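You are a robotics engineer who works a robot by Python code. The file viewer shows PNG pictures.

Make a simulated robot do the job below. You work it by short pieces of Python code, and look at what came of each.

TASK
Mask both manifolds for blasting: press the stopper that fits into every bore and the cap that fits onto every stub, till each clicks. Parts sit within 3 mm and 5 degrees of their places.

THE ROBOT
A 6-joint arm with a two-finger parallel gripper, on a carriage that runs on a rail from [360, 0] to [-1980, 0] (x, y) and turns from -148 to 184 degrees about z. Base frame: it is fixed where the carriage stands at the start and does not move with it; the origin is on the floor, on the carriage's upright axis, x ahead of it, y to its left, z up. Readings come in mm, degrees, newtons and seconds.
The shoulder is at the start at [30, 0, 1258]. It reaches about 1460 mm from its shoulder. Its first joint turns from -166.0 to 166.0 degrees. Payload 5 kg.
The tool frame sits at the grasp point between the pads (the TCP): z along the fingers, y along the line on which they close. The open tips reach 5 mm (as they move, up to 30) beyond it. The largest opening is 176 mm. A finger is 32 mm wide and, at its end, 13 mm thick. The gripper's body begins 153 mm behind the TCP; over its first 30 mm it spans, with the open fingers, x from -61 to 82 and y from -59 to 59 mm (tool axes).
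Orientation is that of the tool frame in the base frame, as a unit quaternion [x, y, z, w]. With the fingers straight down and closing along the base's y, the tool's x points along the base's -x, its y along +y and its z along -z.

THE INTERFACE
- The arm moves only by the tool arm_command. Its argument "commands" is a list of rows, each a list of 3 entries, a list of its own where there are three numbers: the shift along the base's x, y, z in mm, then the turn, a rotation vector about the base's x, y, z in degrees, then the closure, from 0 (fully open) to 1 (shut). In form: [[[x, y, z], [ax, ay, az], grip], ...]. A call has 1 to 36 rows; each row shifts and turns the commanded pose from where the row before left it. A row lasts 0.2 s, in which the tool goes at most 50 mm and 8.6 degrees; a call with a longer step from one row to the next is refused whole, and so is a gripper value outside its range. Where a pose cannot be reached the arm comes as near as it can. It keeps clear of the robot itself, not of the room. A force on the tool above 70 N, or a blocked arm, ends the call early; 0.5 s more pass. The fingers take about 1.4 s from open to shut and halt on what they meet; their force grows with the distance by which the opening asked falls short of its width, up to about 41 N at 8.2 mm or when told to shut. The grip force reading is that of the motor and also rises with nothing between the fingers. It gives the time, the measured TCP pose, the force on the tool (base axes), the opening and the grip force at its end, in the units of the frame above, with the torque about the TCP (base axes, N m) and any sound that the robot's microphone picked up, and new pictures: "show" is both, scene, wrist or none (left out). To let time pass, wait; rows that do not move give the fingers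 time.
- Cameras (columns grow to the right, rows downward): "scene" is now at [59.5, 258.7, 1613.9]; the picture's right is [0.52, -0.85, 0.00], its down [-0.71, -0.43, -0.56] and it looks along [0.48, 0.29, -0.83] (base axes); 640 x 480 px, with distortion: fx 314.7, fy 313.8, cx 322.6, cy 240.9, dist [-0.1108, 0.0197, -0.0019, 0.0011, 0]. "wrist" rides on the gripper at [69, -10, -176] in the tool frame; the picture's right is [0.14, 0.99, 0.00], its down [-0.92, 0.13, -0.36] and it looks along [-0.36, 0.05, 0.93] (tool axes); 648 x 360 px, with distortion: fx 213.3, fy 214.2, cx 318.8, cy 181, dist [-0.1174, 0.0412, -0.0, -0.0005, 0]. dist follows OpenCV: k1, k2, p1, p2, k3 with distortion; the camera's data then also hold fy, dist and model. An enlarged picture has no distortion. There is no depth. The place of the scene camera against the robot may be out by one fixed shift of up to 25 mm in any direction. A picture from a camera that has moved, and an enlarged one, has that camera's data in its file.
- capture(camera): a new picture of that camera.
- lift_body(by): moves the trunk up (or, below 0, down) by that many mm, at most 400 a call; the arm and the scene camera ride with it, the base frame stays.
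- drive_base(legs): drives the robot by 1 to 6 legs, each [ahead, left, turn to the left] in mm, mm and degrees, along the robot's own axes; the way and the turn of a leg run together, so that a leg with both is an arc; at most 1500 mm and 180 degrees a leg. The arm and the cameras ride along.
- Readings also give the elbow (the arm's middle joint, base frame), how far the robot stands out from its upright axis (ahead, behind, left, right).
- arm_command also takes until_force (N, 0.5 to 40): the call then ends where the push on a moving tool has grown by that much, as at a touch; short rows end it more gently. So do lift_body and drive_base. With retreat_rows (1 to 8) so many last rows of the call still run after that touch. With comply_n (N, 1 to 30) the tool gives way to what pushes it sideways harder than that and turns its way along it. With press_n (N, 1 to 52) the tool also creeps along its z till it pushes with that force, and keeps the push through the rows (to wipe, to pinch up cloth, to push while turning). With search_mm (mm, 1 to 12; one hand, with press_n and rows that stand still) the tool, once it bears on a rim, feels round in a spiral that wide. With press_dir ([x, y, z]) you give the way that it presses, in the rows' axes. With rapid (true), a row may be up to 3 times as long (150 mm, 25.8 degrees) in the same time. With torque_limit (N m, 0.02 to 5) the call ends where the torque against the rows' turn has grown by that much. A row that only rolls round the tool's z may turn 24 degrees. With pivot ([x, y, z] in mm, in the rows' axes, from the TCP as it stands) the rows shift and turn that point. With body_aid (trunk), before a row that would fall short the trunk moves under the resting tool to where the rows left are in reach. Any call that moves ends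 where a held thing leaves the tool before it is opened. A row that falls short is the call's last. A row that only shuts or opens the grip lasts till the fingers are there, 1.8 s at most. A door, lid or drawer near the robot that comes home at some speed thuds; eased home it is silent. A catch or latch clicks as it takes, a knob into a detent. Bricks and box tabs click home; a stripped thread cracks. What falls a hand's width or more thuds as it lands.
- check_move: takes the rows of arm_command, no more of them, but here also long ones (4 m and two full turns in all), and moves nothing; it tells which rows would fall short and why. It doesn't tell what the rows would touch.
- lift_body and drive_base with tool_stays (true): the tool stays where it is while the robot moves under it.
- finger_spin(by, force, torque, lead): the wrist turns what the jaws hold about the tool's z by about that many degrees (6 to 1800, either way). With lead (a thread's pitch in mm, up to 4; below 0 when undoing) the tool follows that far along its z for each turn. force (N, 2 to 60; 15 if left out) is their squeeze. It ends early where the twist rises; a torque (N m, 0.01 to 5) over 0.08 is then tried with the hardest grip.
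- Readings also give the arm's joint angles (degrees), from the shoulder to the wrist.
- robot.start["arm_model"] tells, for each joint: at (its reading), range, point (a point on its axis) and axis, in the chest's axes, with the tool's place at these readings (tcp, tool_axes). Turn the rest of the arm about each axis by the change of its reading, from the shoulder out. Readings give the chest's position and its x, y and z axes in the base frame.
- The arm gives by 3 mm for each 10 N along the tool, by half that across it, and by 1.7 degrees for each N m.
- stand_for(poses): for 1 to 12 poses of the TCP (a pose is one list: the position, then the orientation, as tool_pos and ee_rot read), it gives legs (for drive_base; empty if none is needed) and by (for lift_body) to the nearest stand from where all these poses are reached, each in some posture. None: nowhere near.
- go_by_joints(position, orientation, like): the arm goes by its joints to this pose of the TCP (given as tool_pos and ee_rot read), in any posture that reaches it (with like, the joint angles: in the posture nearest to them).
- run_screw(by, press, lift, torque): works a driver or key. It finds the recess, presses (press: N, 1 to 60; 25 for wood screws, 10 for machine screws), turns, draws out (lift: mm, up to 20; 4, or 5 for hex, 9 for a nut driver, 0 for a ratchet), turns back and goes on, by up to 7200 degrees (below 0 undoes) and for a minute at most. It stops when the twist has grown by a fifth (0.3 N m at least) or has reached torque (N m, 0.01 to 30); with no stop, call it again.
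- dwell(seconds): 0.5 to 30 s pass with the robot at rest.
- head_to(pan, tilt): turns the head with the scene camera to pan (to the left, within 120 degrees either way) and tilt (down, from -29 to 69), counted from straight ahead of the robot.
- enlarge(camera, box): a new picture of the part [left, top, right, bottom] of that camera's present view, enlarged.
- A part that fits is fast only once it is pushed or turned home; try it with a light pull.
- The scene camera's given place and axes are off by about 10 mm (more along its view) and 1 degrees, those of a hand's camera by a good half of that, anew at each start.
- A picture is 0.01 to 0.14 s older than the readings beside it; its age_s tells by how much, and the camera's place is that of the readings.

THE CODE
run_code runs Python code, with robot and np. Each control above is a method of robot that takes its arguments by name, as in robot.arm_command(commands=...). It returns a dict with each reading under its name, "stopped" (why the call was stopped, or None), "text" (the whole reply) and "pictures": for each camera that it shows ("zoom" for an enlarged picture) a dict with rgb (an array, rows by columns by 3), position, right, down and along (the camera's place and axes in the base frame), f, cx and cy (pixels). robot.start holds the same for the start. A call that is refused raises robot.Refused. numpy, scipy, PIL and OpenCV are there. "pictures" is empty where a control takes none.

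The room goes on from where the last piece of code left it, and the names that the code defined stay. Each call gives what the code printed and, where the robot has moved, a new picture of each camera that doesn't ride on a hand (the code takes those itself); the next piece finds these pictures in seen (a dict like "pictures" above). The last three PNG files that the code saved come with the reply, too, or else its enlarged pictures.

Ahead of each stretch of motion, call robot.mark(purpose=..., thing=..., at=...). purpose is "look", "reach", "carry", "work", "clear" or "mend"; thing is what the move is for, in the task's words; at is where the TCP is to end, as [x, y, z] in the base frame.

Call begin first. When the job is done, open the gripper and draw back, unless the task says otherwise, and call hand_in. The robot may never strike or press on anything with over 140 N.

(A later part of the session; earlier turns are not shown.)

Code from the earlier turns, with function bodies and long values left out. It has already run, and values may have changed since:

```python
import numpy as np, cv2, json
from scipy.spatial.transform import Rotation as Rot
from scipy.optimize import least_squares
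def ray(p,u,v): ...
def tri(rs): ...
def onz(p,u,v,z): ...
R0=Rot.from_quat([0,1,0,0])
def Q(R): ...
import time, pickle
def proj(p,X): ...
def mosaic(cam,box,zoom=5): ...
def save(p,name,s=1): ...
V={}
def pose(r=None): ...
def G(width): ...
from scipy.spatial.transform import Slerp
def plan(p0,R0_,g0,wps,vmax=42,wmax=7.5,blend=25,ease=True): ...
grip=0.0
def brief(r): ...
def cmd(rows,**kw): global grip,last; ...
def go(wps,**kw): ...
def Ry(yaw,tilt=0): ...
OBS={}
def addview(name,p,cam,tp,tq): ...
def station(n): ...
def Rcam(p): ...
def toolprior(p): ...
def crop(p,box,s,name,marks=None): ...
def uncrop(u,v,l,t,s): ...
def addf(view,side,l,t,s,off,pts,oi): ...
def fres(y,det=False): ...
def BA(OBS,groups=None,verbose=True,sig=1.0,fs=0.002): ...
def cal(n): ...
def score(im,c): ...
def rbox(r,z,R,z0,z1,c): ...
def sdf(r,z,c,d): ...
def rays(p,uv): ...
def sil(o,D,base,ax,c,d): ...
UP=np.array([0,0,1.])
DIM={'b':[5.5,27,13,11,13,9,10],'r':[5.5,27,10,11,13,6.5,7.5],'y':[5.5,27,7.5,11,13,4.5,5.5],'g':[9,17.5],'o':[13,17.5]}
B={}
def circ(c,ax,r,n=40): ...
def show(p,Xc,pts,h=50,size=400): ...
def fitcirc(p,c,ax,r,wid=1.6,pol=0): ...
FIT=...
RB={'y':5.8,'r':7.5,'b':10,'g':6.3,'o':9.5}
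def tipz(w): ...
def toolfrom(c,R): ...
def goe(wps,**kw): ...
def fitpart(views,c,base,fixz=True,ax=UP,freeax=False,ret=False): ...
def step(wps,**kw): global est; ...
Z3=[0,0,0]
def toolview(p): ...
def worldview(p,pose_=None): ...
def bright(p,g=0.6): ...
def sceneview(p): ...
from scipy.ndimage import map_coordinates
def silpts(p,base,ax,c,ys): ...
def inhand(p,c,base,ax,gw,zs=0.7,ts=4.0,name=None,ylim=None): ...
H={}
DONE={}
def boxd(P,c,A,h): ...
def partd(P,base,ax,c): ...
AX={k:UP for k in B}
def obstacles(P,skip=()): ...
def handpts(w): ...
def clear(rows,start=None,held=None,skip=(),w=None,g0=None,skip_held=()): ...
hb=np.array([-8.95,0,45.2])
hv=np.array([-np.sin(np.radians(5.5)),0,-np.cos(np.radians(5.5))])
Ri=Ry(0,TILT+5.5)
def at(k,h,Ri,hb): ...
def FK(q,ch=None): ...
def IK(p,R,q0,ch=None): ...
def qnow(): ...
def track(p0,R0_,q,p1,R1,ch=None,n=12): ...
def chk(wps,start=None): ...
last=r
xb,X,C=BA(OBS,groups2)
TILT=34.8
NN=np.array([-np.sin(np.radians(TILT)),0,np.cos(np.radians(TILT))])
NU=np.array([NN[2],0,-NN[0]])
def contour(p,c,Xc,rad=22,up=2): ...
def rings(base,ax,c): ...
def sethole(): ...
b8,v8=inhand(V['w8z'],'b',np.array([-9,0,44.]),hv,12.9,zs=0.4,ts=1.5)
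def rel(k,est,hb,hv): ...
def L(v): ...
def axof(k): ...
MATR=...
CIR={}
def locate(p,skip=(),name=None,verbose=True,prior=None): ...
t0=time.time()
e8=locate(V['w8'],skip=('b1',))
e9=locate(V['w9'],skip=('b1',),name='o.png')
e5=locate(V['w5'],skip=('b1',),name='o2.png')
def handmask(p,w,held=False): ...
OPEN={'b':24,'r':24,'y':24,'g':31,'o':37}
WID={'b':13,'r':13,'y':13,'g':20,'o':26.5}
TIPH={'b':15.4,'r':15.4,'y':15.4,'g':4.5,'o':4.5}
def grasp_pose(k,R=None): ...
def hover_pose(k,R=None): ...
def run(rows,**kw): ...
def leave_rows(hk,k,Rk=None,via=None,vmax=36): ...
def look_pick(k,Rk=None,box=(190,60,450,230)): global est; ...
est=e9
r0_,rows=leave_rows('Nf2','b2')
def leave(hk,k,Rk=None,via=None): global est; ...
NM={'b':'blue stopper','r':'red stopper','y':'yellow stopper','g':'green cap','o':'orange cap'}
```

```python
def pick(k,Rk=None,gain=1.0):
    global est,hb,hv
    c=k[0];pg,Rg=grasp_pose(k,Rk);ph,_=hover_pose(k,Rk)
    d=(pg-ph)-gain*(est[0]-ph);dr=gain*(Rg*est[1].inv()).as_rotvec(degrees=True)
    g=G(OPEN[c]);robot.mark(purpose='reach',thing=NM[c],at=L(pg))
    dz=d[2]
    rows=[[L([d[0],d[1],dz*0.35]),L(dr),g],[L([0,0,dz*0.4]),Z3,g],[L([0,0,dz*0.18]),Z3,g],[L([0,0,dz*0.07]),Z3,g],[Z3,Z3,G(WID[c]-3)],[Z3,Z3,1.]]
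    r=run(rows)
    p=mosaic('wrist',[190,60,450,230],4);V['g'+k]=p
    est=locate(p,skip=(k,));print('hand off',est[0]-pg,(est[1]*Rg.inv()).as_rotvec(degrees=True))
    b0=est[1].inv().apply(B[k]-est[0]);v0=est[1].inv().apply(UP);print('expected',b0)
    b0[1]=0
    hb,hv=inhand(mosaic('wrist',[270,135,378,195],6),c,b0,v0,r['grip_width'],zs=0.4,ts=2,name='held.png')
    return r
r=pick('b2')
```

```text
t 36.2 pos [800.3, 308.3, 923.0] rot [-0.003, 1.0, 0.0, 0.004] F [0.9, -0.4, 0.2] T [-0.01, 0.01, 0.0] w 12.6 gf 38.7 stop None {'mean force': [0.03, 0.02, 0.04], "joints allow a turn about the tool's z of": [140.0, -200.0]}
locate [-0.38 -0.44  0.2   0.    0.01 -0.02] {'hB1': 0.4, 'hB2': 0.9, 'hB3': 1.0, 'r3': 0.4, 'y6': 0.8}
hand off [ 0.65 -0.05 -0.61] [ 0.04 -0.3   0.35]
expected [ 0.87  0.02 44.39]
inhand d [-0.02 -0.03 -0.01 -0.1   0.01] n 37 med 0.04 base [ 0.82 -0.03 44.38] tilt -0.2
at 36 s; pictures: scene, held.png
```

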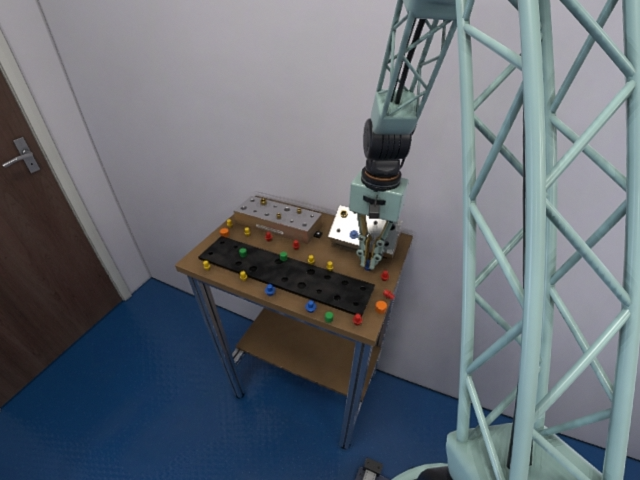

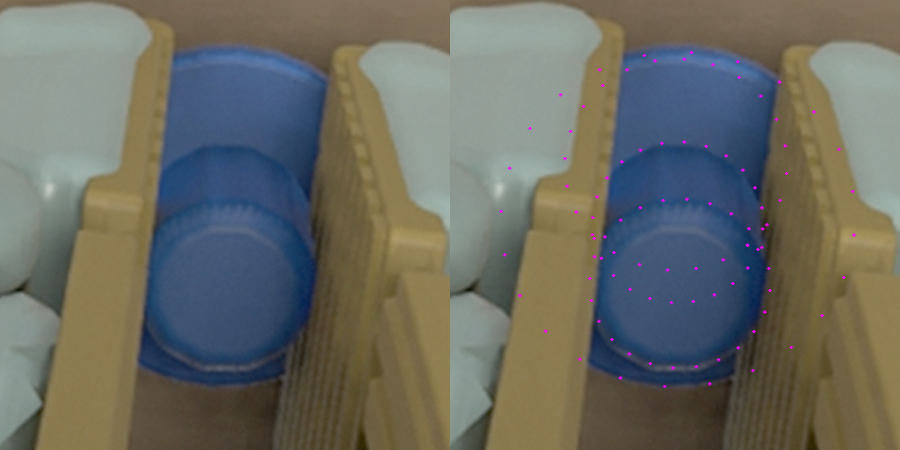

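```python
def ins_R(hk,hv,yaw=0):
    Rn=Ry(yaw,TILT if hk[0]=='N' else 0);v=Rn.apply(hv);ax=axof(hk)
    cr=np.cross(v,ax);s_=np.linalg.norm(cr)
    return (Rot.from_rotvec(cr/max(s_,1e-9)*np.arctan2(s_,v@ax))*Rn)
def seat_h(c): return -12.5 if c in 'bry' else 0.
def entry_h(c): return 0. if c in 'bry' else 13.
def carry_rows(k,hk,Ri,pre=None):
    c=k[0];p,R=est;e=entry_h(c);sl=Slerp([0,1],Rot.concatenate([R,Ri]));best=None
    base0=p+R.apply(hb);ax=axof(hk);hov=H[hk]+ax*(e+4)
    for lift in (25,40,55,70,85):
      for back in (0,10):
        for out in (18,28,40):
            a=base0+[-back,0,lift];b_=H[hk]+ax*(e+4+out)
            for frac,zadd in ((None,0),(0.5,15),(0.3,0)):
                pts=[(a,0.05)]
                if frac: m=a+(b_-a)*frac;m[2]=max(a[2],b_[2])+zadd;pts.append((m,0.55))
                pts+=[(b_,0.93),(hov,1)]
                wps=[(P-sl(t).apply(hb),sl(t),1.) for P,t in pts]
                ln=sum(np.linalg.norm(w[0]-u) for w,u in zip(wps,[p]+[w[0] for w in wps[:-1]]))
                cand=(ln,wps)
                best=(best or [])+[cand]
    for ln,wps in sorted(best,key=lambda t:t[0]):
        rows=plan(p,R,1.,wps,vmax=36,wmax=7.5,blend=14)
        if okpath(rows,(hb,hv,c),(k,),WID[c],base0,hov): return rows
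    raise RuntimeError('no path')
def okpath(rows,held,skip,w,a,b_,need=11,start=None,g0=None):
    """clearance must reach 'need' except near the two ends"""
    p,R=start or est;ref=held[0] if held else np.array([0,0,30.]);g=grip if g0 is None else g0
    HP=rings(*held)[::3] if held else None
    for dp,dr,g1 in rows:
        n=max(1,int(np.linalg.norm(dp)/7))
        for j in range(1,n+1):
            pp=p+np.array(dp)*j/n;RR=Rot.from_rotvec(np.array(dr)*j/n,degrees=True)*R;x_=pp+RR.apply(ref)
            P=handpts(w or 176*(1-(g+(g1-g)*j/n)))[::2]
            if held: P=np.vstack([P,HP])
            m=min(obstacles(pp+RR.apply(P),skip).values())
            if m<min(need,0.5*np.linalg.norm(x_-a)-0.3,3+0.4*np.linalg.norm(x_-b_)): return False
        p,R,g=pp,RR,g1
    return True
def look_bore(k,hk,box=(150,60,500,280)):
    global est,hb,hv
    c=k[0];p=mosaic('wrist',list(box),4);V['h'+k]=p
    est=locate(p,skip=(k,hk),name='loc.png')
    z=mosaic('wrist',[270,135,378,195],6)
    b_,v_=inhand(z,c,hb,hv,last['grip_width'],zs=0.3,ts=1.0)
    q=bright(worldview(z,est));ax=axof(hk)
    pts=np.vstack([rings(est[0]+est[1].apply(hb),est[1].apply(hv),c),circ(H[hk],ax,RB[c]+0.6,70)])
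    cen=est[0]+est[1].apply(hb+hv*12)
    save(np.hstack([show(q,cen,None,120,480),show(q,cen,pts,120,480)]),'held.png')
    print('rel',*rel(hk,est,hb,hv),' refit',*rel(hk,est,b_,v_))
    return b_,v_
def carry(k,hk,yaw=0):
    global Ri
    Ri=ins_R(hk,hv,yaw);rows=carry_rows(k,hk,Ri)
    print(len(rows),clear(rows,held=(hb,hv,k[0]),skip=(k,),w=WID[k[0]])[:4])
    robot.mark(purpose='carry',thing=NM[k[0]],at=L(H[hk]+axof(hk)*(entry_h(k[0])+4)-Ri.apply(hb)))
    r=run(rows);print(r['joint angles'])
    return look_bore(k,hk)
t0=time.time()
fit_=carry('b2','Nb4');print(time.time()-t0)
```

```text
8 [(('held', 'table'), (5.5, 0)), (('held', 'M2'), (6.4, 7)), (('hand', 'M2'), (16.5, 1)), (('hand', 'stubNf3'), (17.0, 2))]
t 38.8 pos [869.4, 276.7, 1012.6] rot [-0.001, 0.953, 0.0, 0.302] F [-1.1, 0.4, 0.4] T [0.0, -0.03, 0.02] w 12.6 gf 38.1 stop None {"joints allow a turn about the tool's z of": [30.0, -310.0]}
[13.9, 20.9, 0.0, 136.3, -115.3, 19.0, 142.5]
locate [-0.8   0.12 -0.44 -0.   -0.01  0.17] {'Nf1': 1.4, 'Nf4': 0.6, 'Nb2': 1.2, 'Nb3': 0.4, 'b1': 1.0}
inhand d [ 0.13 -0.05  0.   -0.05 -0.08] n 40 med 0.09 base [ 0.93 -0.05 44.38] tilt -0.1
rel [-0.02 -0.65  5.06] [-0.12 -0.04]  refit [-0.13 -0.67  5.06] [-0.17 -0.12]
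24.845651149749756
at 39 s; pictures: scene, loc.png, held.png
```

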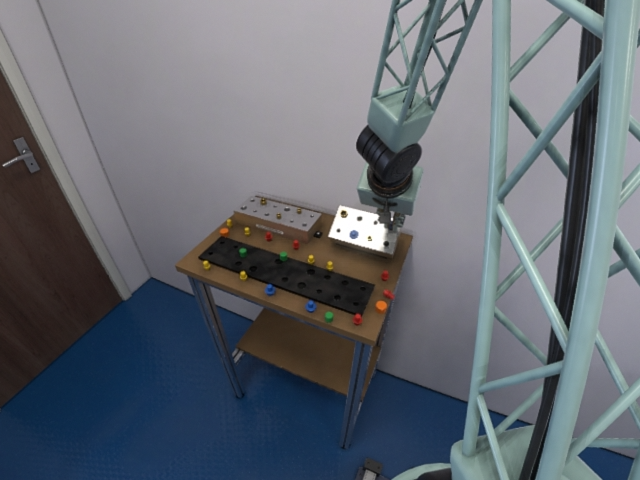

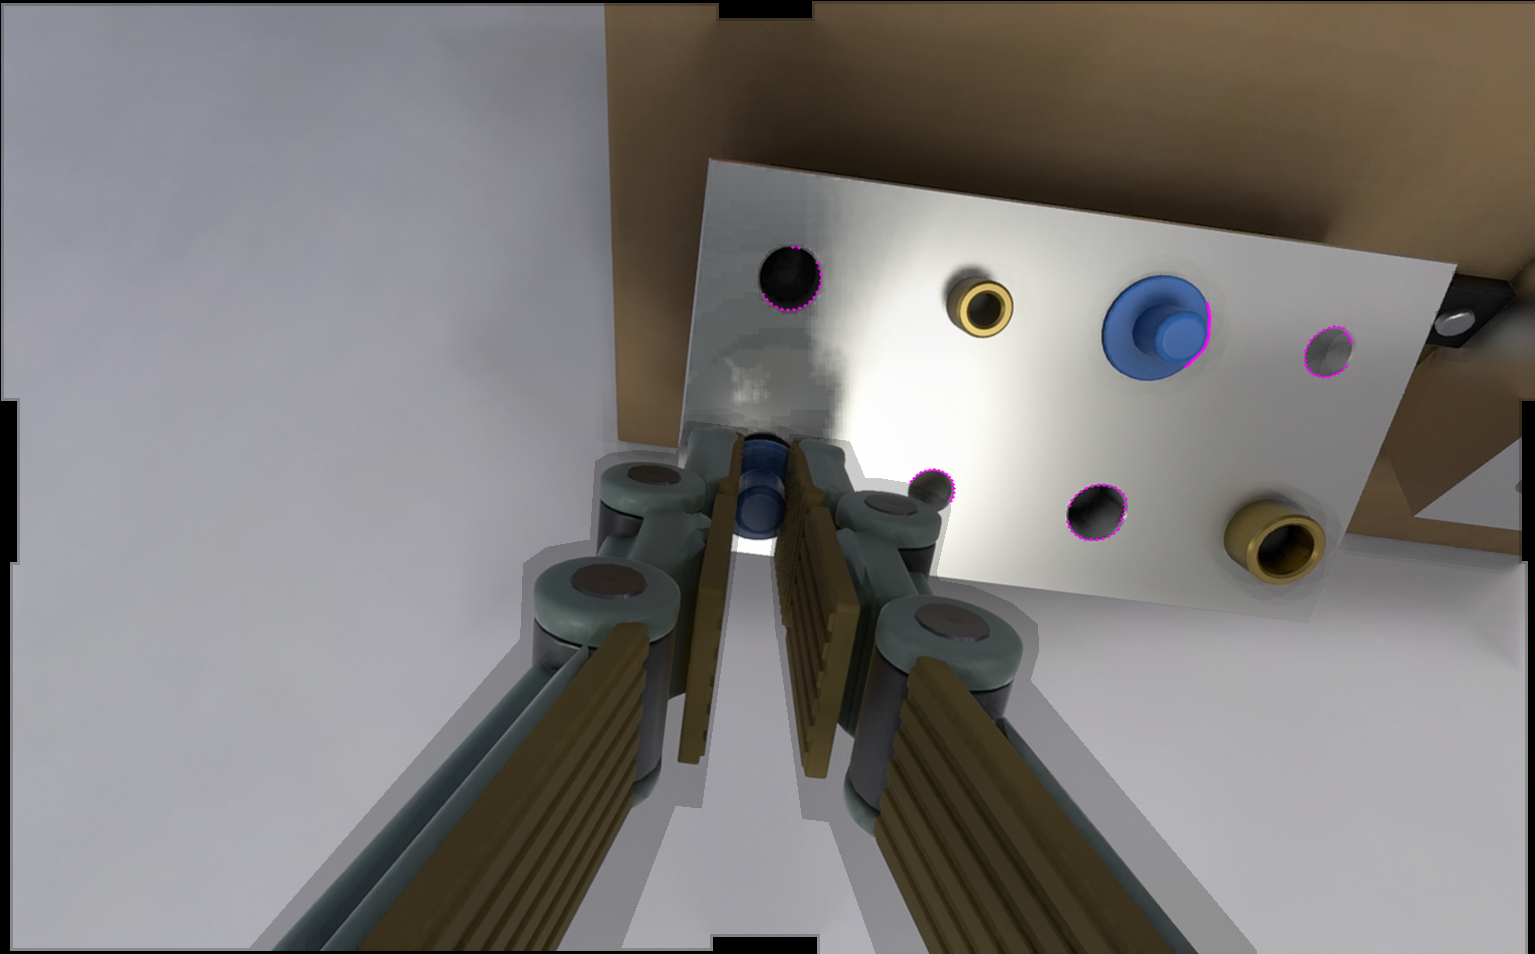

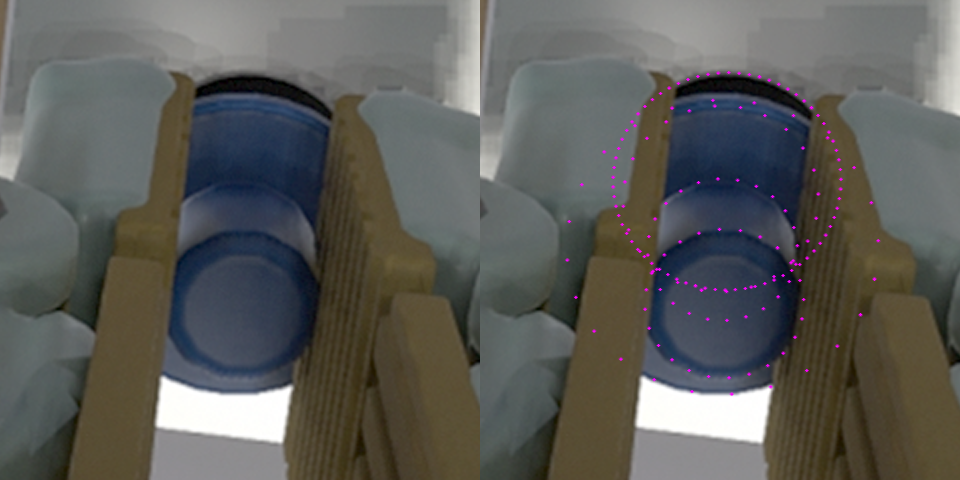

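```python
def sdf(r,z,c,d):
    if c in 'go': return rbox(r,z,d[0],0,d[1],0.8)
    rk,Hh,rf,zf0,zf1,rp0,rp1=d
    s_=np.minimum(rbox(r,z,rk,zf0,Hh,0.9),rbox(r,z,rf,zf0,zf1,0.3))
    return s_ if rp0<0 else np.minimum(s_,rbox(r,z,rp0+(rp1-rp0)*np.clip(z/zf0,0,1),0,zf1,0.6))
def dimseat(c):
    d=DIM[c].copy()
    if c in 'bry': d[5]=-1
    return d
def seated(hk,views,verbose=True):
    """height of the part above its seat, assuming it is on the bore's axis"""
    c=FIT[hk];ax=axof(hk);b0=H[hk]+ax*seat_h(c);cons=[]
    for q in views:
        uv=contour(q,c,b0+ax*(19 if c in 'bry' else 10))
        if len(uv)<10: continue
        if q['cam']=='wrist':
            m=handmask(q,q['gw']);u=uv.astype(int);uv=uv[~m[u[:,1],u[:,0]]]
        cons.append((q['position'],rays(q,uv)))
    u_=NU if hk[0]=='N' else np.array([1.,0,0])
    f=lambda y:np.concatenate([sil(o,D,b0+ax*(y[0]-1)+u_*(y[1]-1)+np.array([0,y[2]-1,0]),ax,c,dimseat(c)) for o,D in cons]+[(y[1:]-1)*2.5])
    s=least_squares(f,np.ones(3),loss='cauchy',f_scale=0.3,diff_step=1e-2)
    if verbose: print(hk,'up,u,y',s.x-1,'med',np.median(np.abs(s.fun)).round(2))
    return s.x-1
seated('Nf2',[worldview(V['hb2'],est)])
def insert(k,hk,uf=8,gain=0.8,extra=3.5):
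    c=k[0];ax=axof(hk);u=NU if hk[0]=='N' else np.array([1.,0,0]);o,a=rel(hk,est,hb,hv)
    robot.mark(purpose='work',thing=NM[c],at=L(H[hk]+ax*seat_h(c)-est[1].apply(hb)))
    tot=o[2]-seat_h(c)+extra;first=max(0.5,o[2]-entry_h(c)-2.2);n=int(np.ceil((tot-first)/3))
    rows=[[L(-gain*(o[0]*u+[0,o[1],0])-ax*first),Z3,1.]]+[[L(-ax*(tot-first)/n),Z3,1.]]*n
    r=cmd(rows,until_force=uf);print('   at',*rel(hk,pose(),hb,hv),'axial F',round(float(np.array(r['wrist_force'])@ax),1))
    return r
r=insert('b2','Nb4')
```

```text
Nf2 up,u,y [ 2.12 -0.21 -0.92] med 0.04
t 41.2 pos [878.1, 278.5, 997.0] rot [-0.001, 0.953, 0.001, 0.303] F [0.0, 0.7, 1.7] T [0.06, -0.15, 0.02] w 12.6 gf 38.2 stop stopped in row 8: the force on the tool changed by as much as was asked; the commanded pose now lies on the row's line, as far along as the tool got {"joints allow a turn about the tool's z of": [30.0, -320.0], 'heard': 'snap', 'stopped in row 8': "the force on the tool changed by as much as was asked; the commanded pose now lies on the row's line, as far along as the tool got"}
   at [ -0.91   1.47 -12.05] [-0.28 -0.09] axial F 1.4
at 41 s; pictures: scene
```

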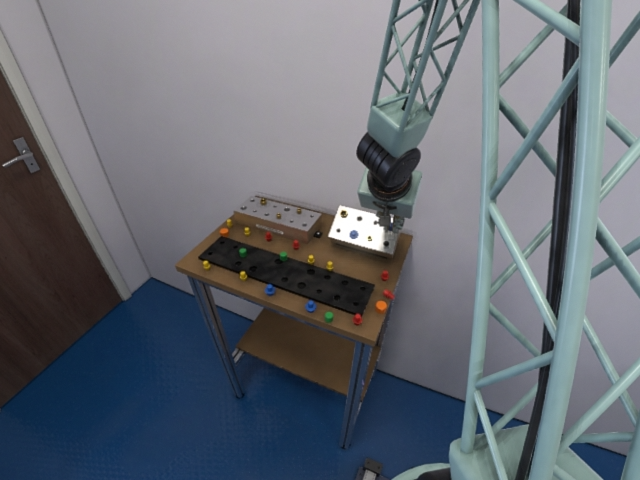

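```python
def seated(hk,views,verbose=True,lat=12):
    c=FIT[hk];ax=axof(hk);b0=H[hk]+ax*seat_h(c);cons=[]
    for q in views:
        uv=contour(q,c,b0+ax*(19 if c in 'bry' else 10))
        if len(uv)<10: continue
        if q['cam']=='wrist':
            m=handmask(q,q['gw']);u=uv.astype(int);uv=uv[~m[u[:,1],u[:,0]]]
        cons.append((q['position'],rays(q,uv)))
    u_=NU if hk[0]=='N' else np.array([1.,0,0])
    f=lambda y:np.concatenate([sil(o,D,b0+ax*(y[0]-1)+u_*(y[1]-1)+np.array([0,y[2]-1,0]),ax,c,dimseat(c)) for o,D in cons]+[(y[1:]-1)*lat])
    s=least_squares(f,np.ones(3),loss='soft_l1',f_scale=0.3,diff_step=1e-2)
    if verbose: print(hk,'up,u,y',s.x-1,'med',np.median(np.abs(s.fun)).round(2))
    return s.x-1
seated('Nf2',[worldview(V['hb2'],est)],lat=50)
def look_seat(k,hk):
    global est
    p=mosaic('wrist',[190,70,480,230],4);V['s'+k]=p
    est=locate(p,skip=(k,hk));print('seat',*rel(hk,est,hb,hv))
    q=bright(worldview(p,est),0.8);save(show(q,H[hk]+axof(hk)*8,None,130,520),'seat.png')
def pull(hk,d=1.3):
    ax=axof(hk);f0=float(np.array(last['wrist_force'])@ax);d=d+max(0,f0)*0.3
    r=cmd([[L(ax*d),Z3,1.],[Z3,Z3,1.],[Z3,Z3,1.]])
    f=float(np.array(r['mean force'])@ax);print('   pull',round(f,1),'N');return f,r
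look_seat('b2','Nb4')
f,r=pull('Nb4')
```

```text
Nf2 up,u,y [ 0.27 -0.   -0.  ] med 0.11
locate [ 0.31 -1.39 -0.05  0.   -0.01  0.1 ] {'Nf1': 1.5, 'Nf4': 0.7, 'Nb2': 1.3, 'Nb3': 0.8, 'b1': 1.1}
seat [ -0.08   0.4  -11.63] [-0.26 -0.14]
t 41.9 pos [878.2, 278.5, 997.1] rot [-0.002, 0.954, 0.0, 0.3] F [1.6, 3.0, 0.0] T [-0.02, 0.19, -0.06] w 12.6 gf 38.4 stop None {'mean force': [1.86, 3.57, -2.44], "joints allow a turn about the tool's z of": [30.0, -320.0]}
   pull -3.1 N
at 42 s; pictures: scene, seat.png
```

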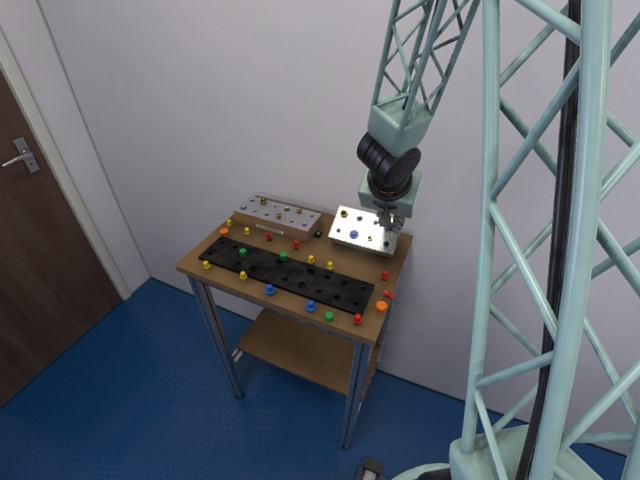

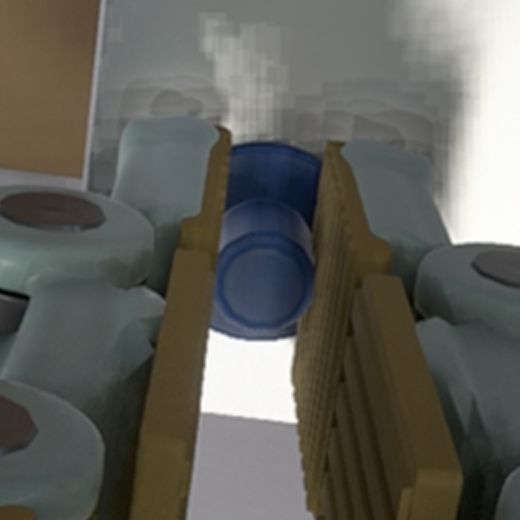

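```python
def seat_h(c): return -12.1 if c in 'bry' else 0.
def setdone(k,hk):
    DONE[hk]=k;B[k]=H[hk]+axof(hk)*seat_h(k[0]);AX[k]=axof(hk)
setdone('b1','Nf2');setdone('b2','Nb4')
def leave_rows(hk,k,Rk=None,via=None,vmax=38):
    c=FIT[hk];ax=axof(hk);p,R=est;g0=G(OPEN[c]-(2 if c in 'bry' else 3));g1=G(OPEN[k[0]]);ph,Rh_=hover_pose(k,Rk)
    sl=Slerp([0,1],Rot.concatenate([R,Rh_]));cands=[];ref=np.array([0,0,30.])
    a0=p+R.apply(ref);b0=ph+Rh_.apply(ref)
    for out in (26,36,50):
        for up in (14,28,45,65):
            for frac,zadd in ((None,0),(0.6,0),(0.5,15)):
                a=a0+ax*out;b_=b0+UP*up;pts=[(a,0.03)]
                if frac: m=a+(b_-a)*frac;m[2]=max(a[2],b_[2])+zadd;pts.append((m,0.6))
                pts+=[(b_,0.97),(b0,1)]
                wps=[(P-sl(t).apply(ref),sl(t),g0 if i==0 else g1) for i,(P,t) in enumerate(pts)]
                cands.append((sum(np.linalg.norm(w[0]-u) for w,u in zip(wps,[p]+[w[0] for w in wps[:-1]])),wps))
    for ln,wps in sorted(cands,key=lambda t:t[0]):
        rows=plan(p,R,g0,wps,vmax=vmax,wmax=7.5,blend=12)
        if okleave(rows,a0,b0,g0): return [[Z3,Z3,g0]],rows
    raise RuntimeError('no path')
def okleave(rows,a,b_,g):
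    p,R=est;ref=np.array([0,0,30.])
    for dp,dr,g1 in rows:
        n=max(1,int(np.linalg.norm(dp)/6))
        for j in range(1,n+1):
            pp=p+np.array(dp)*j/n;RR=Rot.from_rotvec(np.array(dr)*j/n,degrees=True)*R;x_=pp+RR.apply(ref)
            m=min(obstacles(pp+RR.apply(handpts(176*(1-(g+(g1-g)*j/n))))).values())
            if m<min(11,2+0.35*max(0,np.linalg.norm(x_-a)-14),6+0.4*np.linalg.norm(x_-b_)): return False
        p,R,g=pp,RR,g1
    return True
def leave(hk,k,Rk=None):
    r0_,rows=leave_rows(hk,k,Rk)
    print(len(rows),clear(rows,g0=r0_[0][2])[:4])
    ck=robot.check_move(commands=r0_+rows)['text'];assert ck.startswith('every'),ck
    robot.mark(purpose='clear',thing=NM[FIT[hk]],at=L(est[0]+axof(hk)*30))
    cmd(r0_)
    robot.mark(purpose='reach',thing=NM[k[0]],at=L(grasp_pose(k,Rk)[0]))
    cmd(rows)
leave('Nb4','r3')
bb,e=look_pick('r3',box=(200,20,500,250))
```

```text
8 [(('hand', 'b2'), (4.8, 0)), (('hand', 'M2'), (10.1, 0)), (('hand', 'r3'), (11.3, 7)), (('hand', 'stubNf3'), (30.6, 2))]
t 42.7 pos [877.9, 275.5, 998.1] rot [0.002, 0.955, -0.002, 0.298] F [-0.4, -0.1, 0.6] T [0.0, 0.01, 0.02] w 21.7 gf 0.0 stop None {'mean force': [0.45, 1.3, -1.62], "joints allow a turn about the tool's z of": [30.0, -320.0]}
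t 45.5 pos [777.2, 253.2, 947.7] rot [0.002, 1.0, -0.001, -0.002] F [0.1, 0.3, 0.9] T [0.05, -0.01, -0.03] w 23.7 gf 0.1 stop None {"joints allow a turn about the tool's z of": [150.0, -190.0]}
locate [ 0.37 -0.35 -0.24 -0.02 -0.03 -0.08] {'hF1': 0.5, 'hF2': 0.7, 'hF3': 0.9, 'hB1': 0.7, 'hB2': 1.0, 'hB3': 0.7, 'hB4': 1.6, 'y5': 1.1, 'y6': 1.4, 'o2': 2.0}
part r3 moved [-0.02 -0.18  0.  ] fit 0.12 hand off [ 0.14 -1.3   1.46] [-0.16  0.31 -0.31]
at 46 s; pictures: scene, pick.png
```

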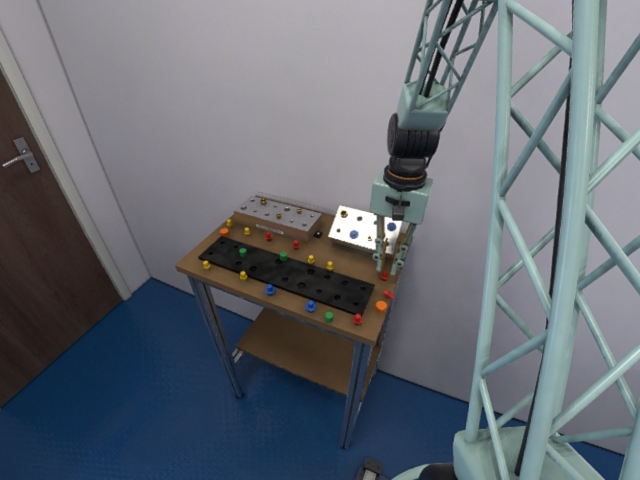

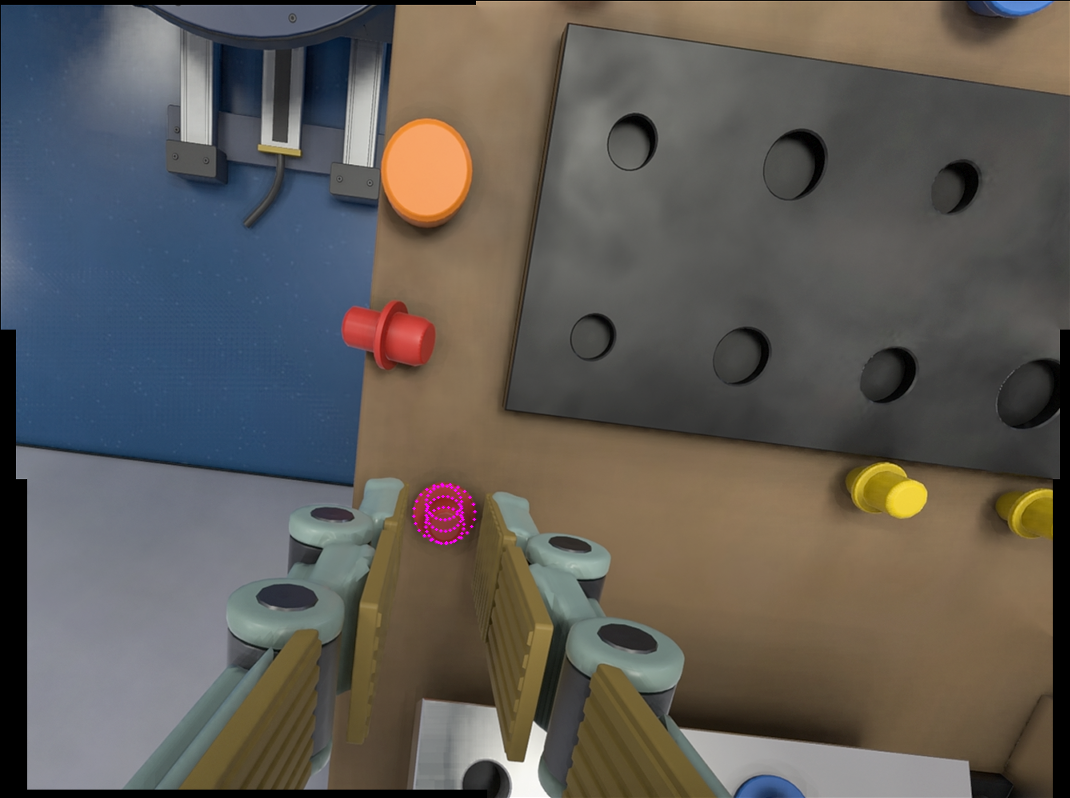

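```python
V['pr3w']=worldview(V['pr3'],est)
r=pick('r3',gain=0.85)
assert 11.5<r['grip_width']<14
fit_=carry('r3','Nb2')
```

```text
t 47.7 pos [777.0, 255.8, 924.7] rot [-0.002, 1.0, -0.002, -0.003] F [0.0, -0.5, 0.0] T [0.02, -0.01, 0.02] w 12.7 gf 39.4 stop None {'mean force': [-0.18, 0.32, 0.15], "joints allow a turn about the tool's z of": [150.0, -190.0]}
locate [ 0.57 -0.03 -0.82  0.01 -0.03  0.11] {'hB1': 1.2, 'hB2': 0.8, 'o2': 3.4}
hand off [ 0.26  1.81 -0.78] [-0.23  0.3   0.33]
expected [ 0.04 -1.63 44.23]
inhand d [ 0.26  0.06  0.   -0.12  0.04] n 46 med 0.04 base [ 0.26  0.05 44.23] tilt 0.4
8 [(('held', 'table'), (4.2, 0)), (('held', 'M2'), (6.3, 7)), (('held', 'stubNf3'), (13.4, 4)), (('hand', 'table'), (19.4, 0))]
t 50.2 pos [871.7, 372.3, 1010.1] rot [0.004, 0.954, 0.002, 0.299] F [-0.2, 0.3, -0.6] T [-0.02, -0.05, -0.02] w 12.7 gf 39.0 stop None {"joints allow a turn about the tool's z of": [40.0, -300.0]}
[5.6, 24.0, 0.0, 129.5, -94.7, 21.1, 129.4]
locate [-1.37 -0.09 -0.23  0.03  0.03 -0.01] {'Mf6': 0.7, 'Mb6': 1.1, 'Nf1': 0.8, 'Nf4': 1.0, 'Nb3': 0.5, 'b2': 0.3, 'r2': 1.4}
inhand d [ 1.39 -2.61  0.14  0.23  0.46] n 10 med 0.8 base [ 1.73 -2.72 44.37] tilt 0.2
rel [ 0.08 -1.04  3.21] [-0.3  -0.25]  refit [-1.42 -3.8   3.07] [-0.06  0.2 ]
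at 50 s; pictures: scene, loc.png, held.png
```

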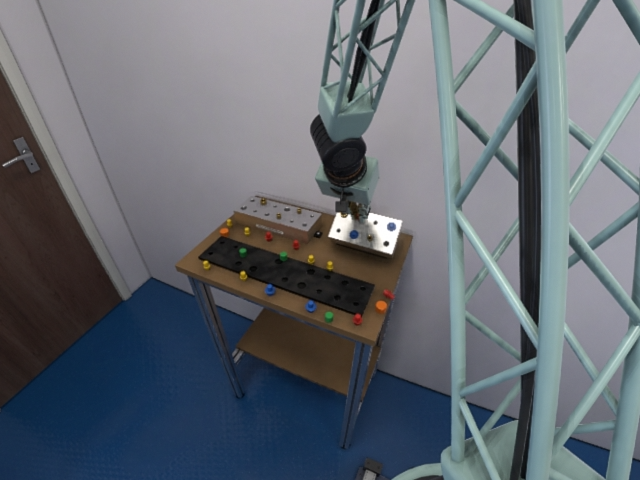

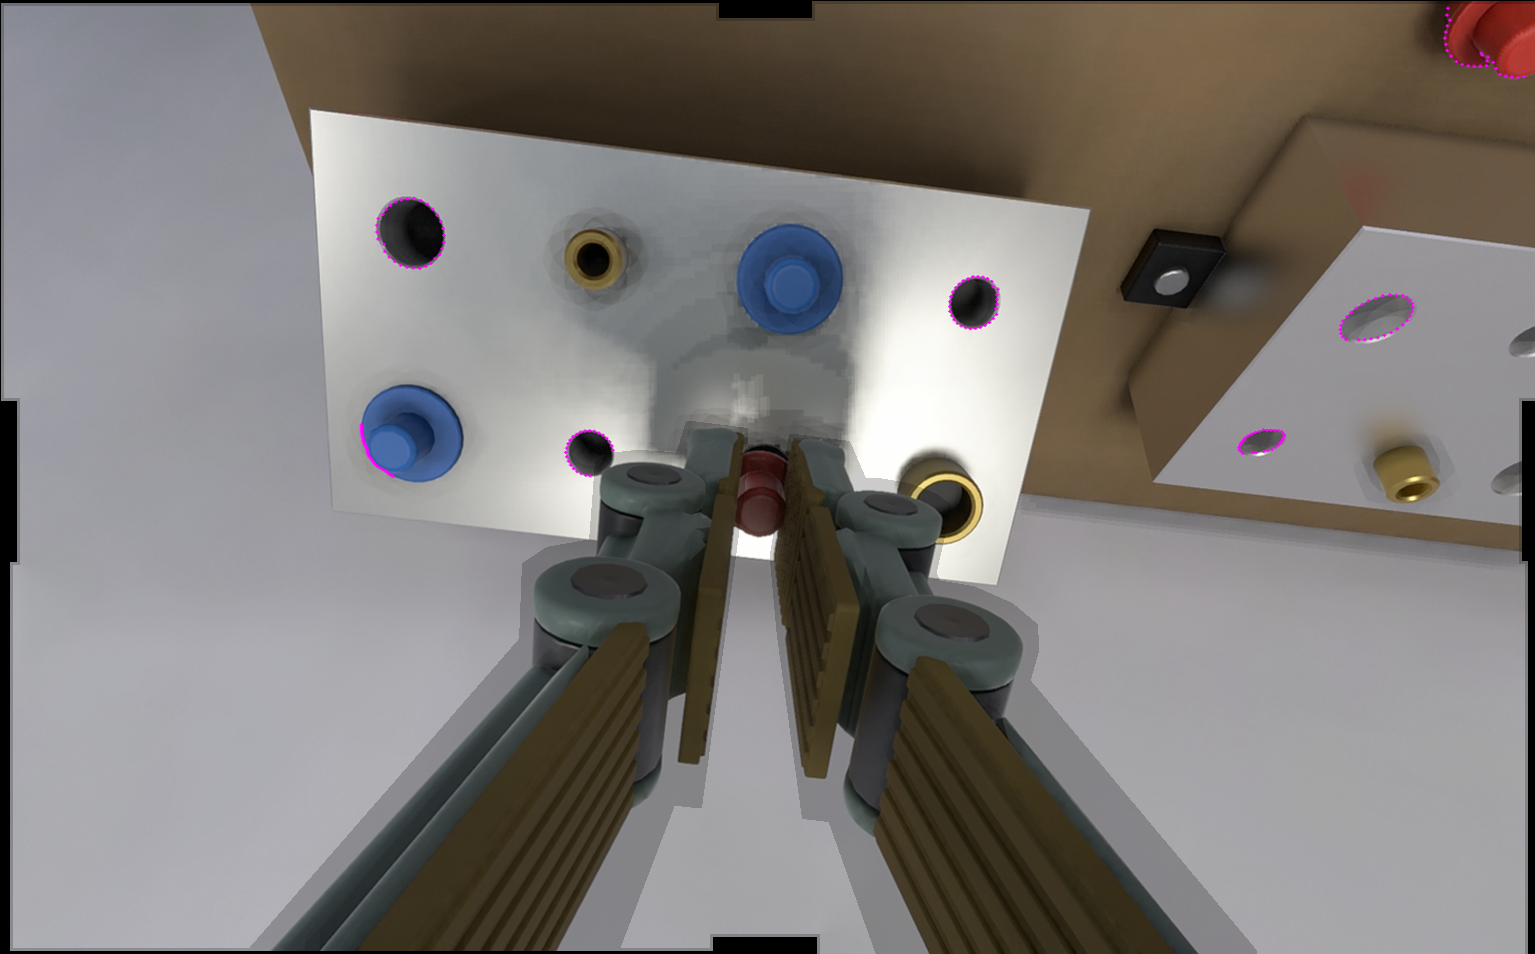

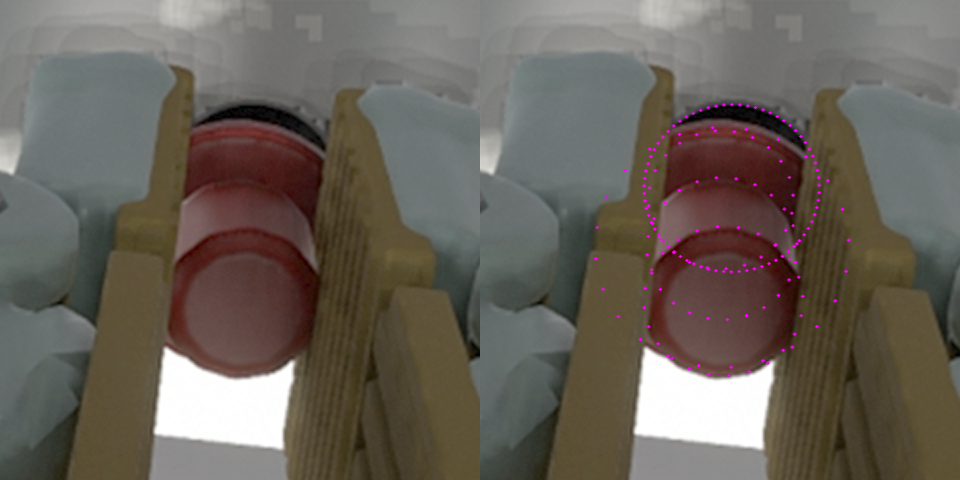

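```python
r=insert('r3','Nb2',gain=0.65)
if r.get('heard'):
    look_seat('r3','Nb2')
    f,r=pull('Nb2',1.5)
```

```text
t 52.3 pos [879.0, 374.0, 998.1] rot [0.003, 0.954, 0.004, 0.298] F [-0.6, 1.3, 2.1] T [-0.04, 0.32, -0.09] w 12.7 gf 39.3 stop stopped in row 7: the force on the tool changed by as much as was asked; the commanded pose now lies on the row's line, as far along as the tool got {"joints allow a turn about the tool's z of": [40.0, -300.0], 'heard': 'snap', 'stopped in row 7': "the force on the tool changed by as much as was asked; the commanded pose now lies on the row's line, as far along as the tool got"}
   at [  0.4    0.98 -11.39] [-0.32 -0.52] axial F 2.1
locate [-1.09 -0.38 -0.64  0.09  0.02  0.01] {'Mf6': 1.0, 'Mb6': 1.4, 'Nf1': 0.8, 'Nf4': 1.0, 'Nb3': 1.0, 'b2': 0.4}
seat [ -0.36   0.48 -10.91] [-0.39 -0.52]
t 53.2 pos [877.0, 373.9, 1000.2] rot [0.004, 0.955, 0.002, 0.298] F [-1.5, 1.1, -0.5] T [-0.01, 0.03, 0.02] w 12.7 gf 39.3 stop None {'mean force': [0.46, 0.77, -1.41], "joints allow a turn about the tool's z of": [40.0, -300.0], 'heard': 'pop'}
   pull -1.4 N
at 53 s; pictures: scene, seat.png
```

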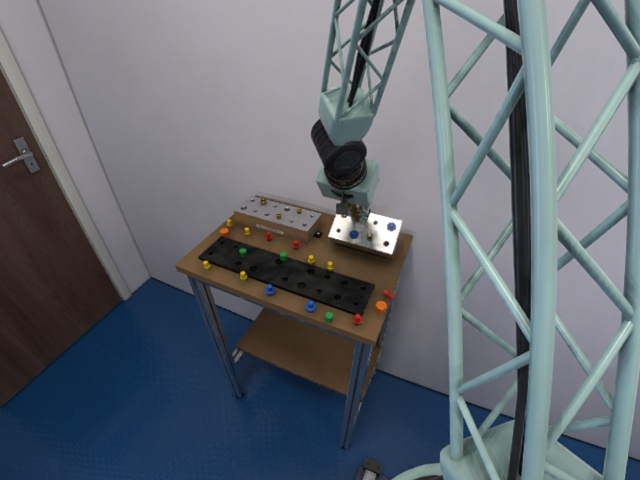

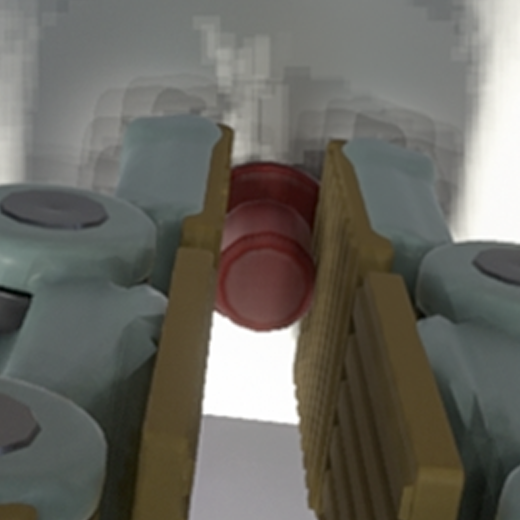

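```python
robot.mark(purpose='work',thing='red stopper',at=L(H['Nb2']+NN*3-est[1].apply(hb)))
r=cmd([[L(NN*5),Z3,1.],[L(NN*5),Z3,1.],[L(NN*2.5),Z3,1.]])
fit_=look_bore('r3','Nb2')
```

```text
t 54.0 pos [869.7, 373.4, 1010.5] rot [0.004, 0.954, 0.001, 0.298] F [0.1, -0.6, 0.4] T [-0.03, 0.0, 0.01] w 12.7 gf 38.9 stop None {"joints allow a turn about the tool's z of": [40.0, -300.0]}
locate [-0.6  -0.08 -0.25  0.07  0.01 -0.01] {'Mf5': 1.4, 'Mf6': 0.7, 'Mb6': 1.3, 'Nf1': 0.8, 'Nf4': 1.0, 'Nb3': 0.3, 'b2': 0.3, 'r2': 1.3}
inhand d [ 0.47 -5.69  0.02  0.04  0.56] n 11 med 0.44 base [ 0.75 -5.84 44.25] tilt 0.4
rel [-0.25 -0.03  3.85] [-0.24 -0.17]  refit [-0.8  -5.91  3.83] [-0.2   0.38]
at 54 s; pictures: scene, loc.png, held.png
```

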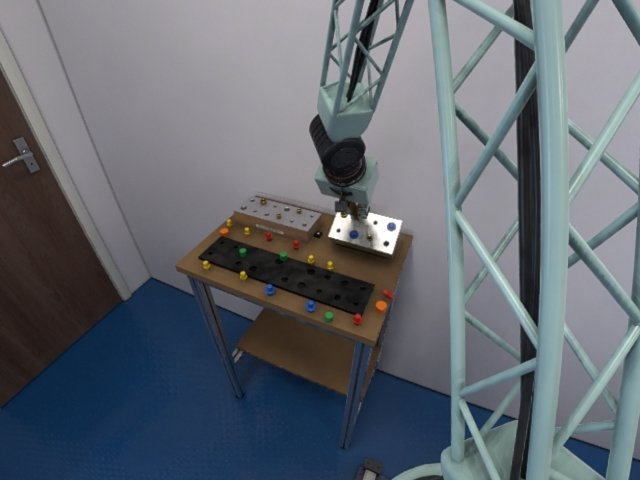

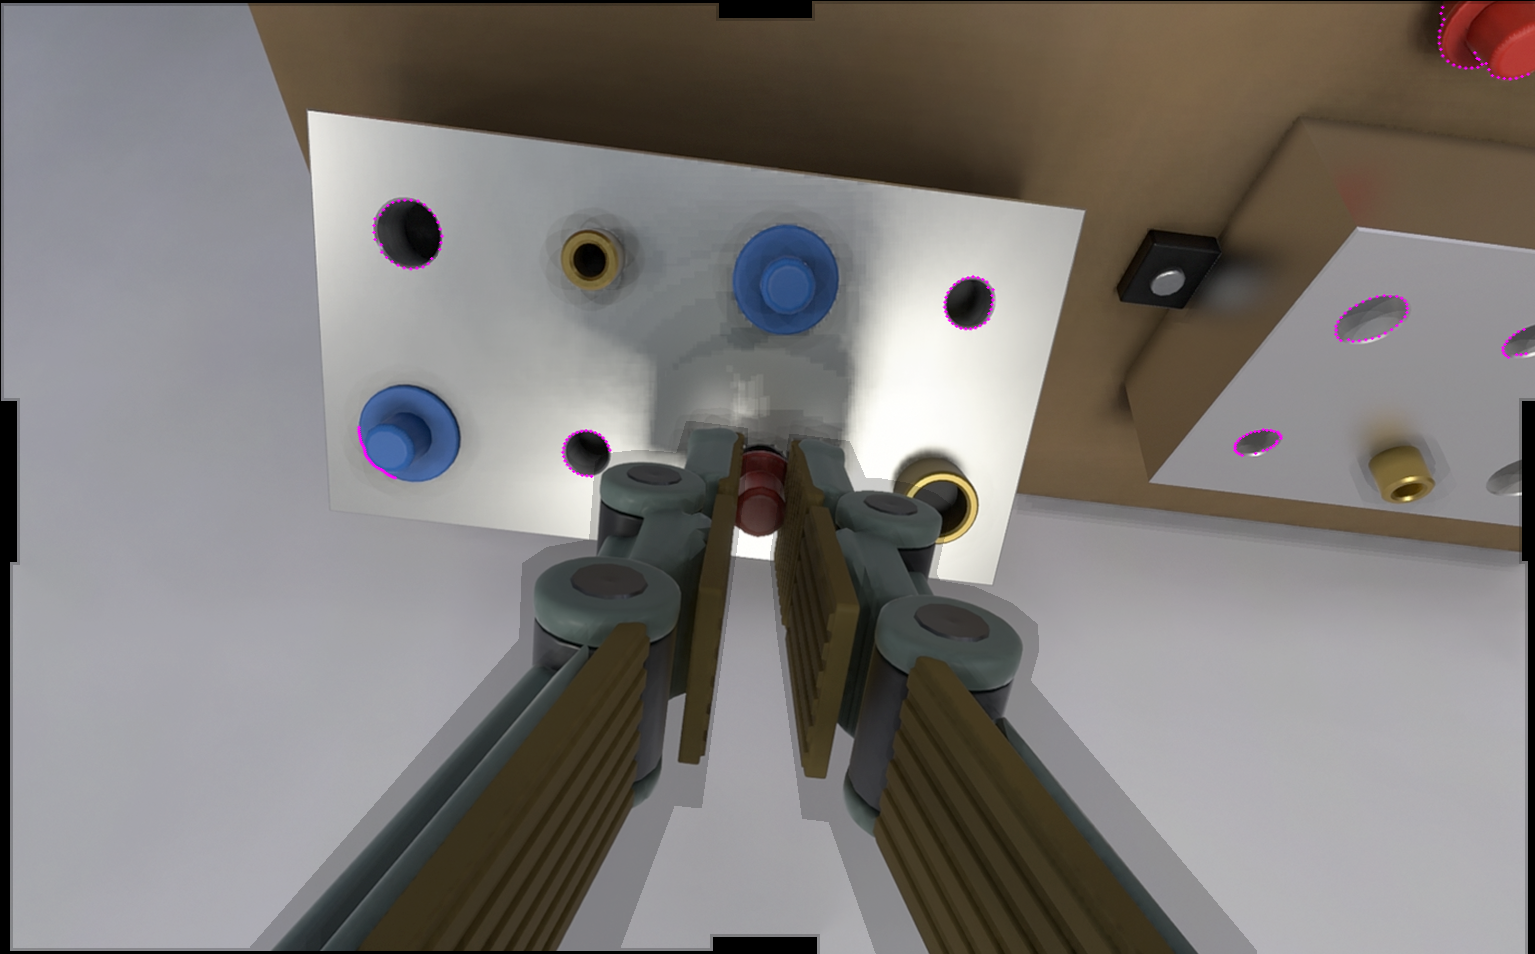

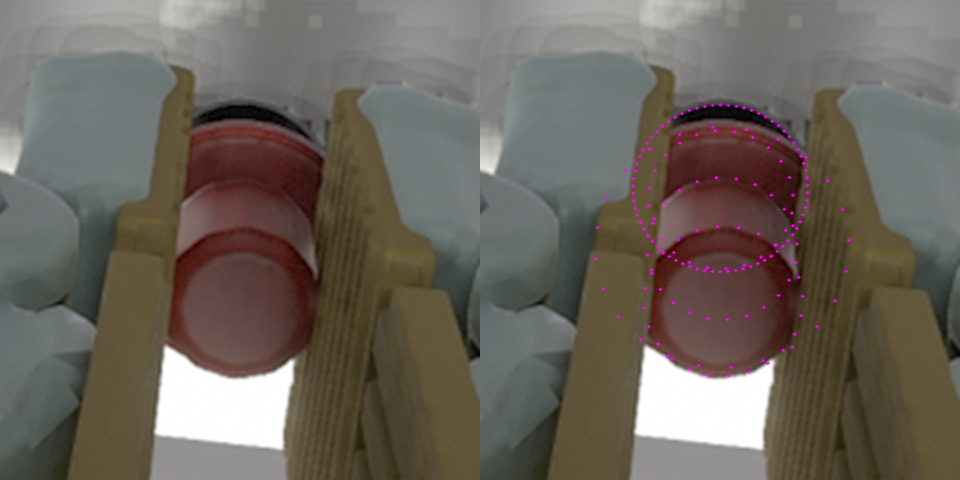

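```python
r=insert('r3','Nb2',uf=16,gain=0.6,extra=7)
look_seat('r3','Nb2')
```

```text
t 56.4 pos [878.9, 373.1, 999.0] rot [0.004, 0.955, 0.001, 0.296] F [-3.1, 1.4, 6.5] T [-0.38, 0.74, -0.24] w 12.7 gf 39.2 stop stopped in row 9: the force on the tool changed by as much as was asked; the commanded pose now lies on the row's line, as far along as the tool got {"joints allow a turn about the tool's z of": [40.0, -300.0], 'heard': 'snap', 'stopped in row 9': "the force on the tool changed by as much as was asked; the commanded pose now lies on the row's line, as far along as the tool got"}
   at [  0.63  -0.2  -10.59] [-0.07 -0.16] axial F 7.1
locate [-0.68  0.15  0.04  0.2  -0.01  0.1 ] {'Mf6': 0.9, 'Mb6': 1.3, 'Nf1': 0.8, 'Nf4': 0.9, 'Nb3': 0.9, 'b2': 0.3}
seat [ -0.33   0.36 -11.03] [-0.04 -0.31]
at 56 s; pictures: scene, seat.png
```

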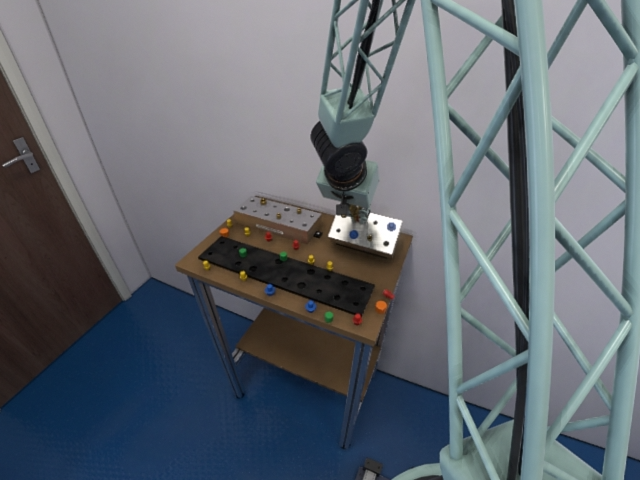

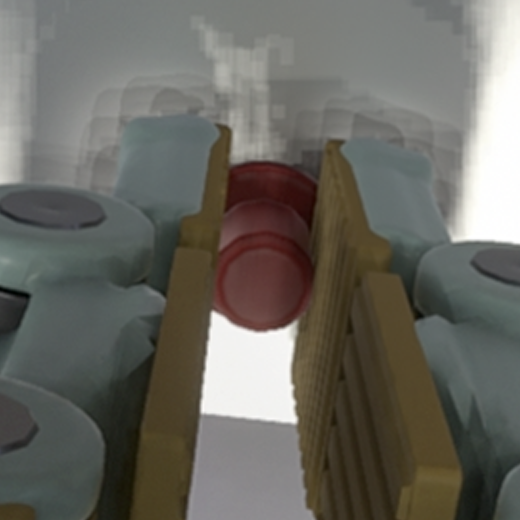

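```python
def pull(hk,fp=2.3):
    ax=axof(hk);f0=float(np.array(last['wrist_force'])@ax)
    d=(max(f0,0)+fp)*0.3+1.5;n=int(np.ceil(d/0.5))
    r=cmd([[L(ax*d/n),Z3,1.]]*n,until_force=max(1.5,f0+fp))
    f=float(np.array(r['wrist_force'])@ax);print('   pull',round(f,1),'N',r.get('heard'),rel(hk,pose(),hb,hv)[0]);return f,r
f,r=pull('Nb2')
```

```text
t 57.7 pos [877.9, 374.5, 999.6] rot [0.003, 0.956, -0.001, 0.292] F [-1.7, 0.9, 0.8] T [0.07, -0.15, 0.05] w 12.7 gf 38.5 stop stopped in row 4: the force on the tool changed by as much as was asked; the commanded pose now lies on the row's line, as far along as the tool got {"joints allow a turn about the tool's z of": [40.0, -300.0], 'heard': 'pop', 'stopped in row 4': "the force on the tool changed by as much as was asked; the commanded pose now lies on the row's line, as far along as the tool got"}
   pull 1.6 N pop [-0.21  1.06 -9.52]
at 58 s; pictures: scene
```

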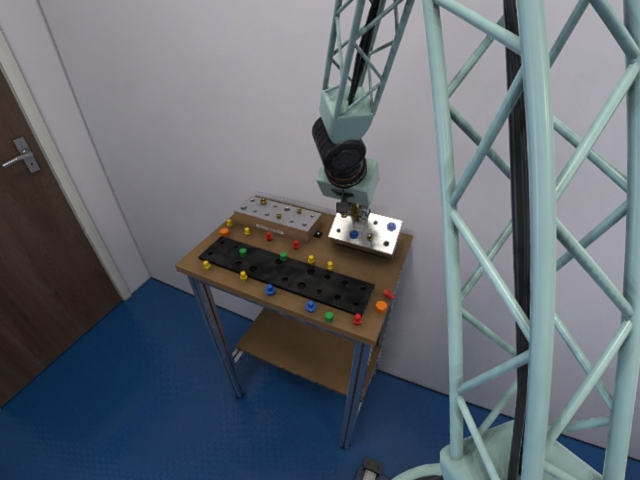

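```python
def score(im,c):
    im=im.astype(np.float32);R_,G_,B_=im[...,0],im[...,1],im[...,2];S=im.sum(-1)+25
    if c=='b': return (B_-R_)/S-0.10
    if c=='r': return np.maximum((R_-G_)/S-0.25,np.minimum((R_-G_)/S-0.07,(R_-G_-2.5*(G_-B_))/S))
    if c=='g': return (G_-np.maximum(R_,B_))/S-0.06
    if c=='y': return (G_-B_)/S-0.22
    if c=='o': return (R_-B_)/S-0.34
robot.mark(purpose='work',thing='red stopper',at=L(H['Nb2']+NN*11-est[1].apply(hb)))
r=cmd([[L(NN*7),Z3,1.],[L(NN*9),Z3,1.],[L(NN*4.5),Z3,1.]])
fit_=look_bore('r3','Nb2')
```

```text
t 58.8 pos [866.6, 374.5, 1013.8] rot [0.004, 0.955, 0.001, 0.296] F [-0.3, 0.1, -0.1] T [0.02, 0.02, 0.02] w 12.7 gf 38.1 stop None {"joints allow a turn about the tool's z of": [40.0, -300.0]}
locate [-0.82 -0.72  0.31  0.04  0.01  0.05] {'Mf5': 1.5, 'Mf6': 0.9, 'Mb4': 1.5, 'Mb6': 1.4, 'Nf1': 0.8, 'Nf4': 1.0, 'Nb3': 0.3, 'b2': 0.3, 'r2': 0.9}
inhand d [ 0.2  -0.17 -0.06  1.98  0.21] n 48 med 0.15 base [ 1.15 -0.2  44.17] tilt -1.6
rel [-1.33  0.34  9.79] [-0.09 -0.19]  refit [-2.22  0.1   9.86] [1.89 0.01]
at 59 s; pictures: scene, loc.png, held.png
```

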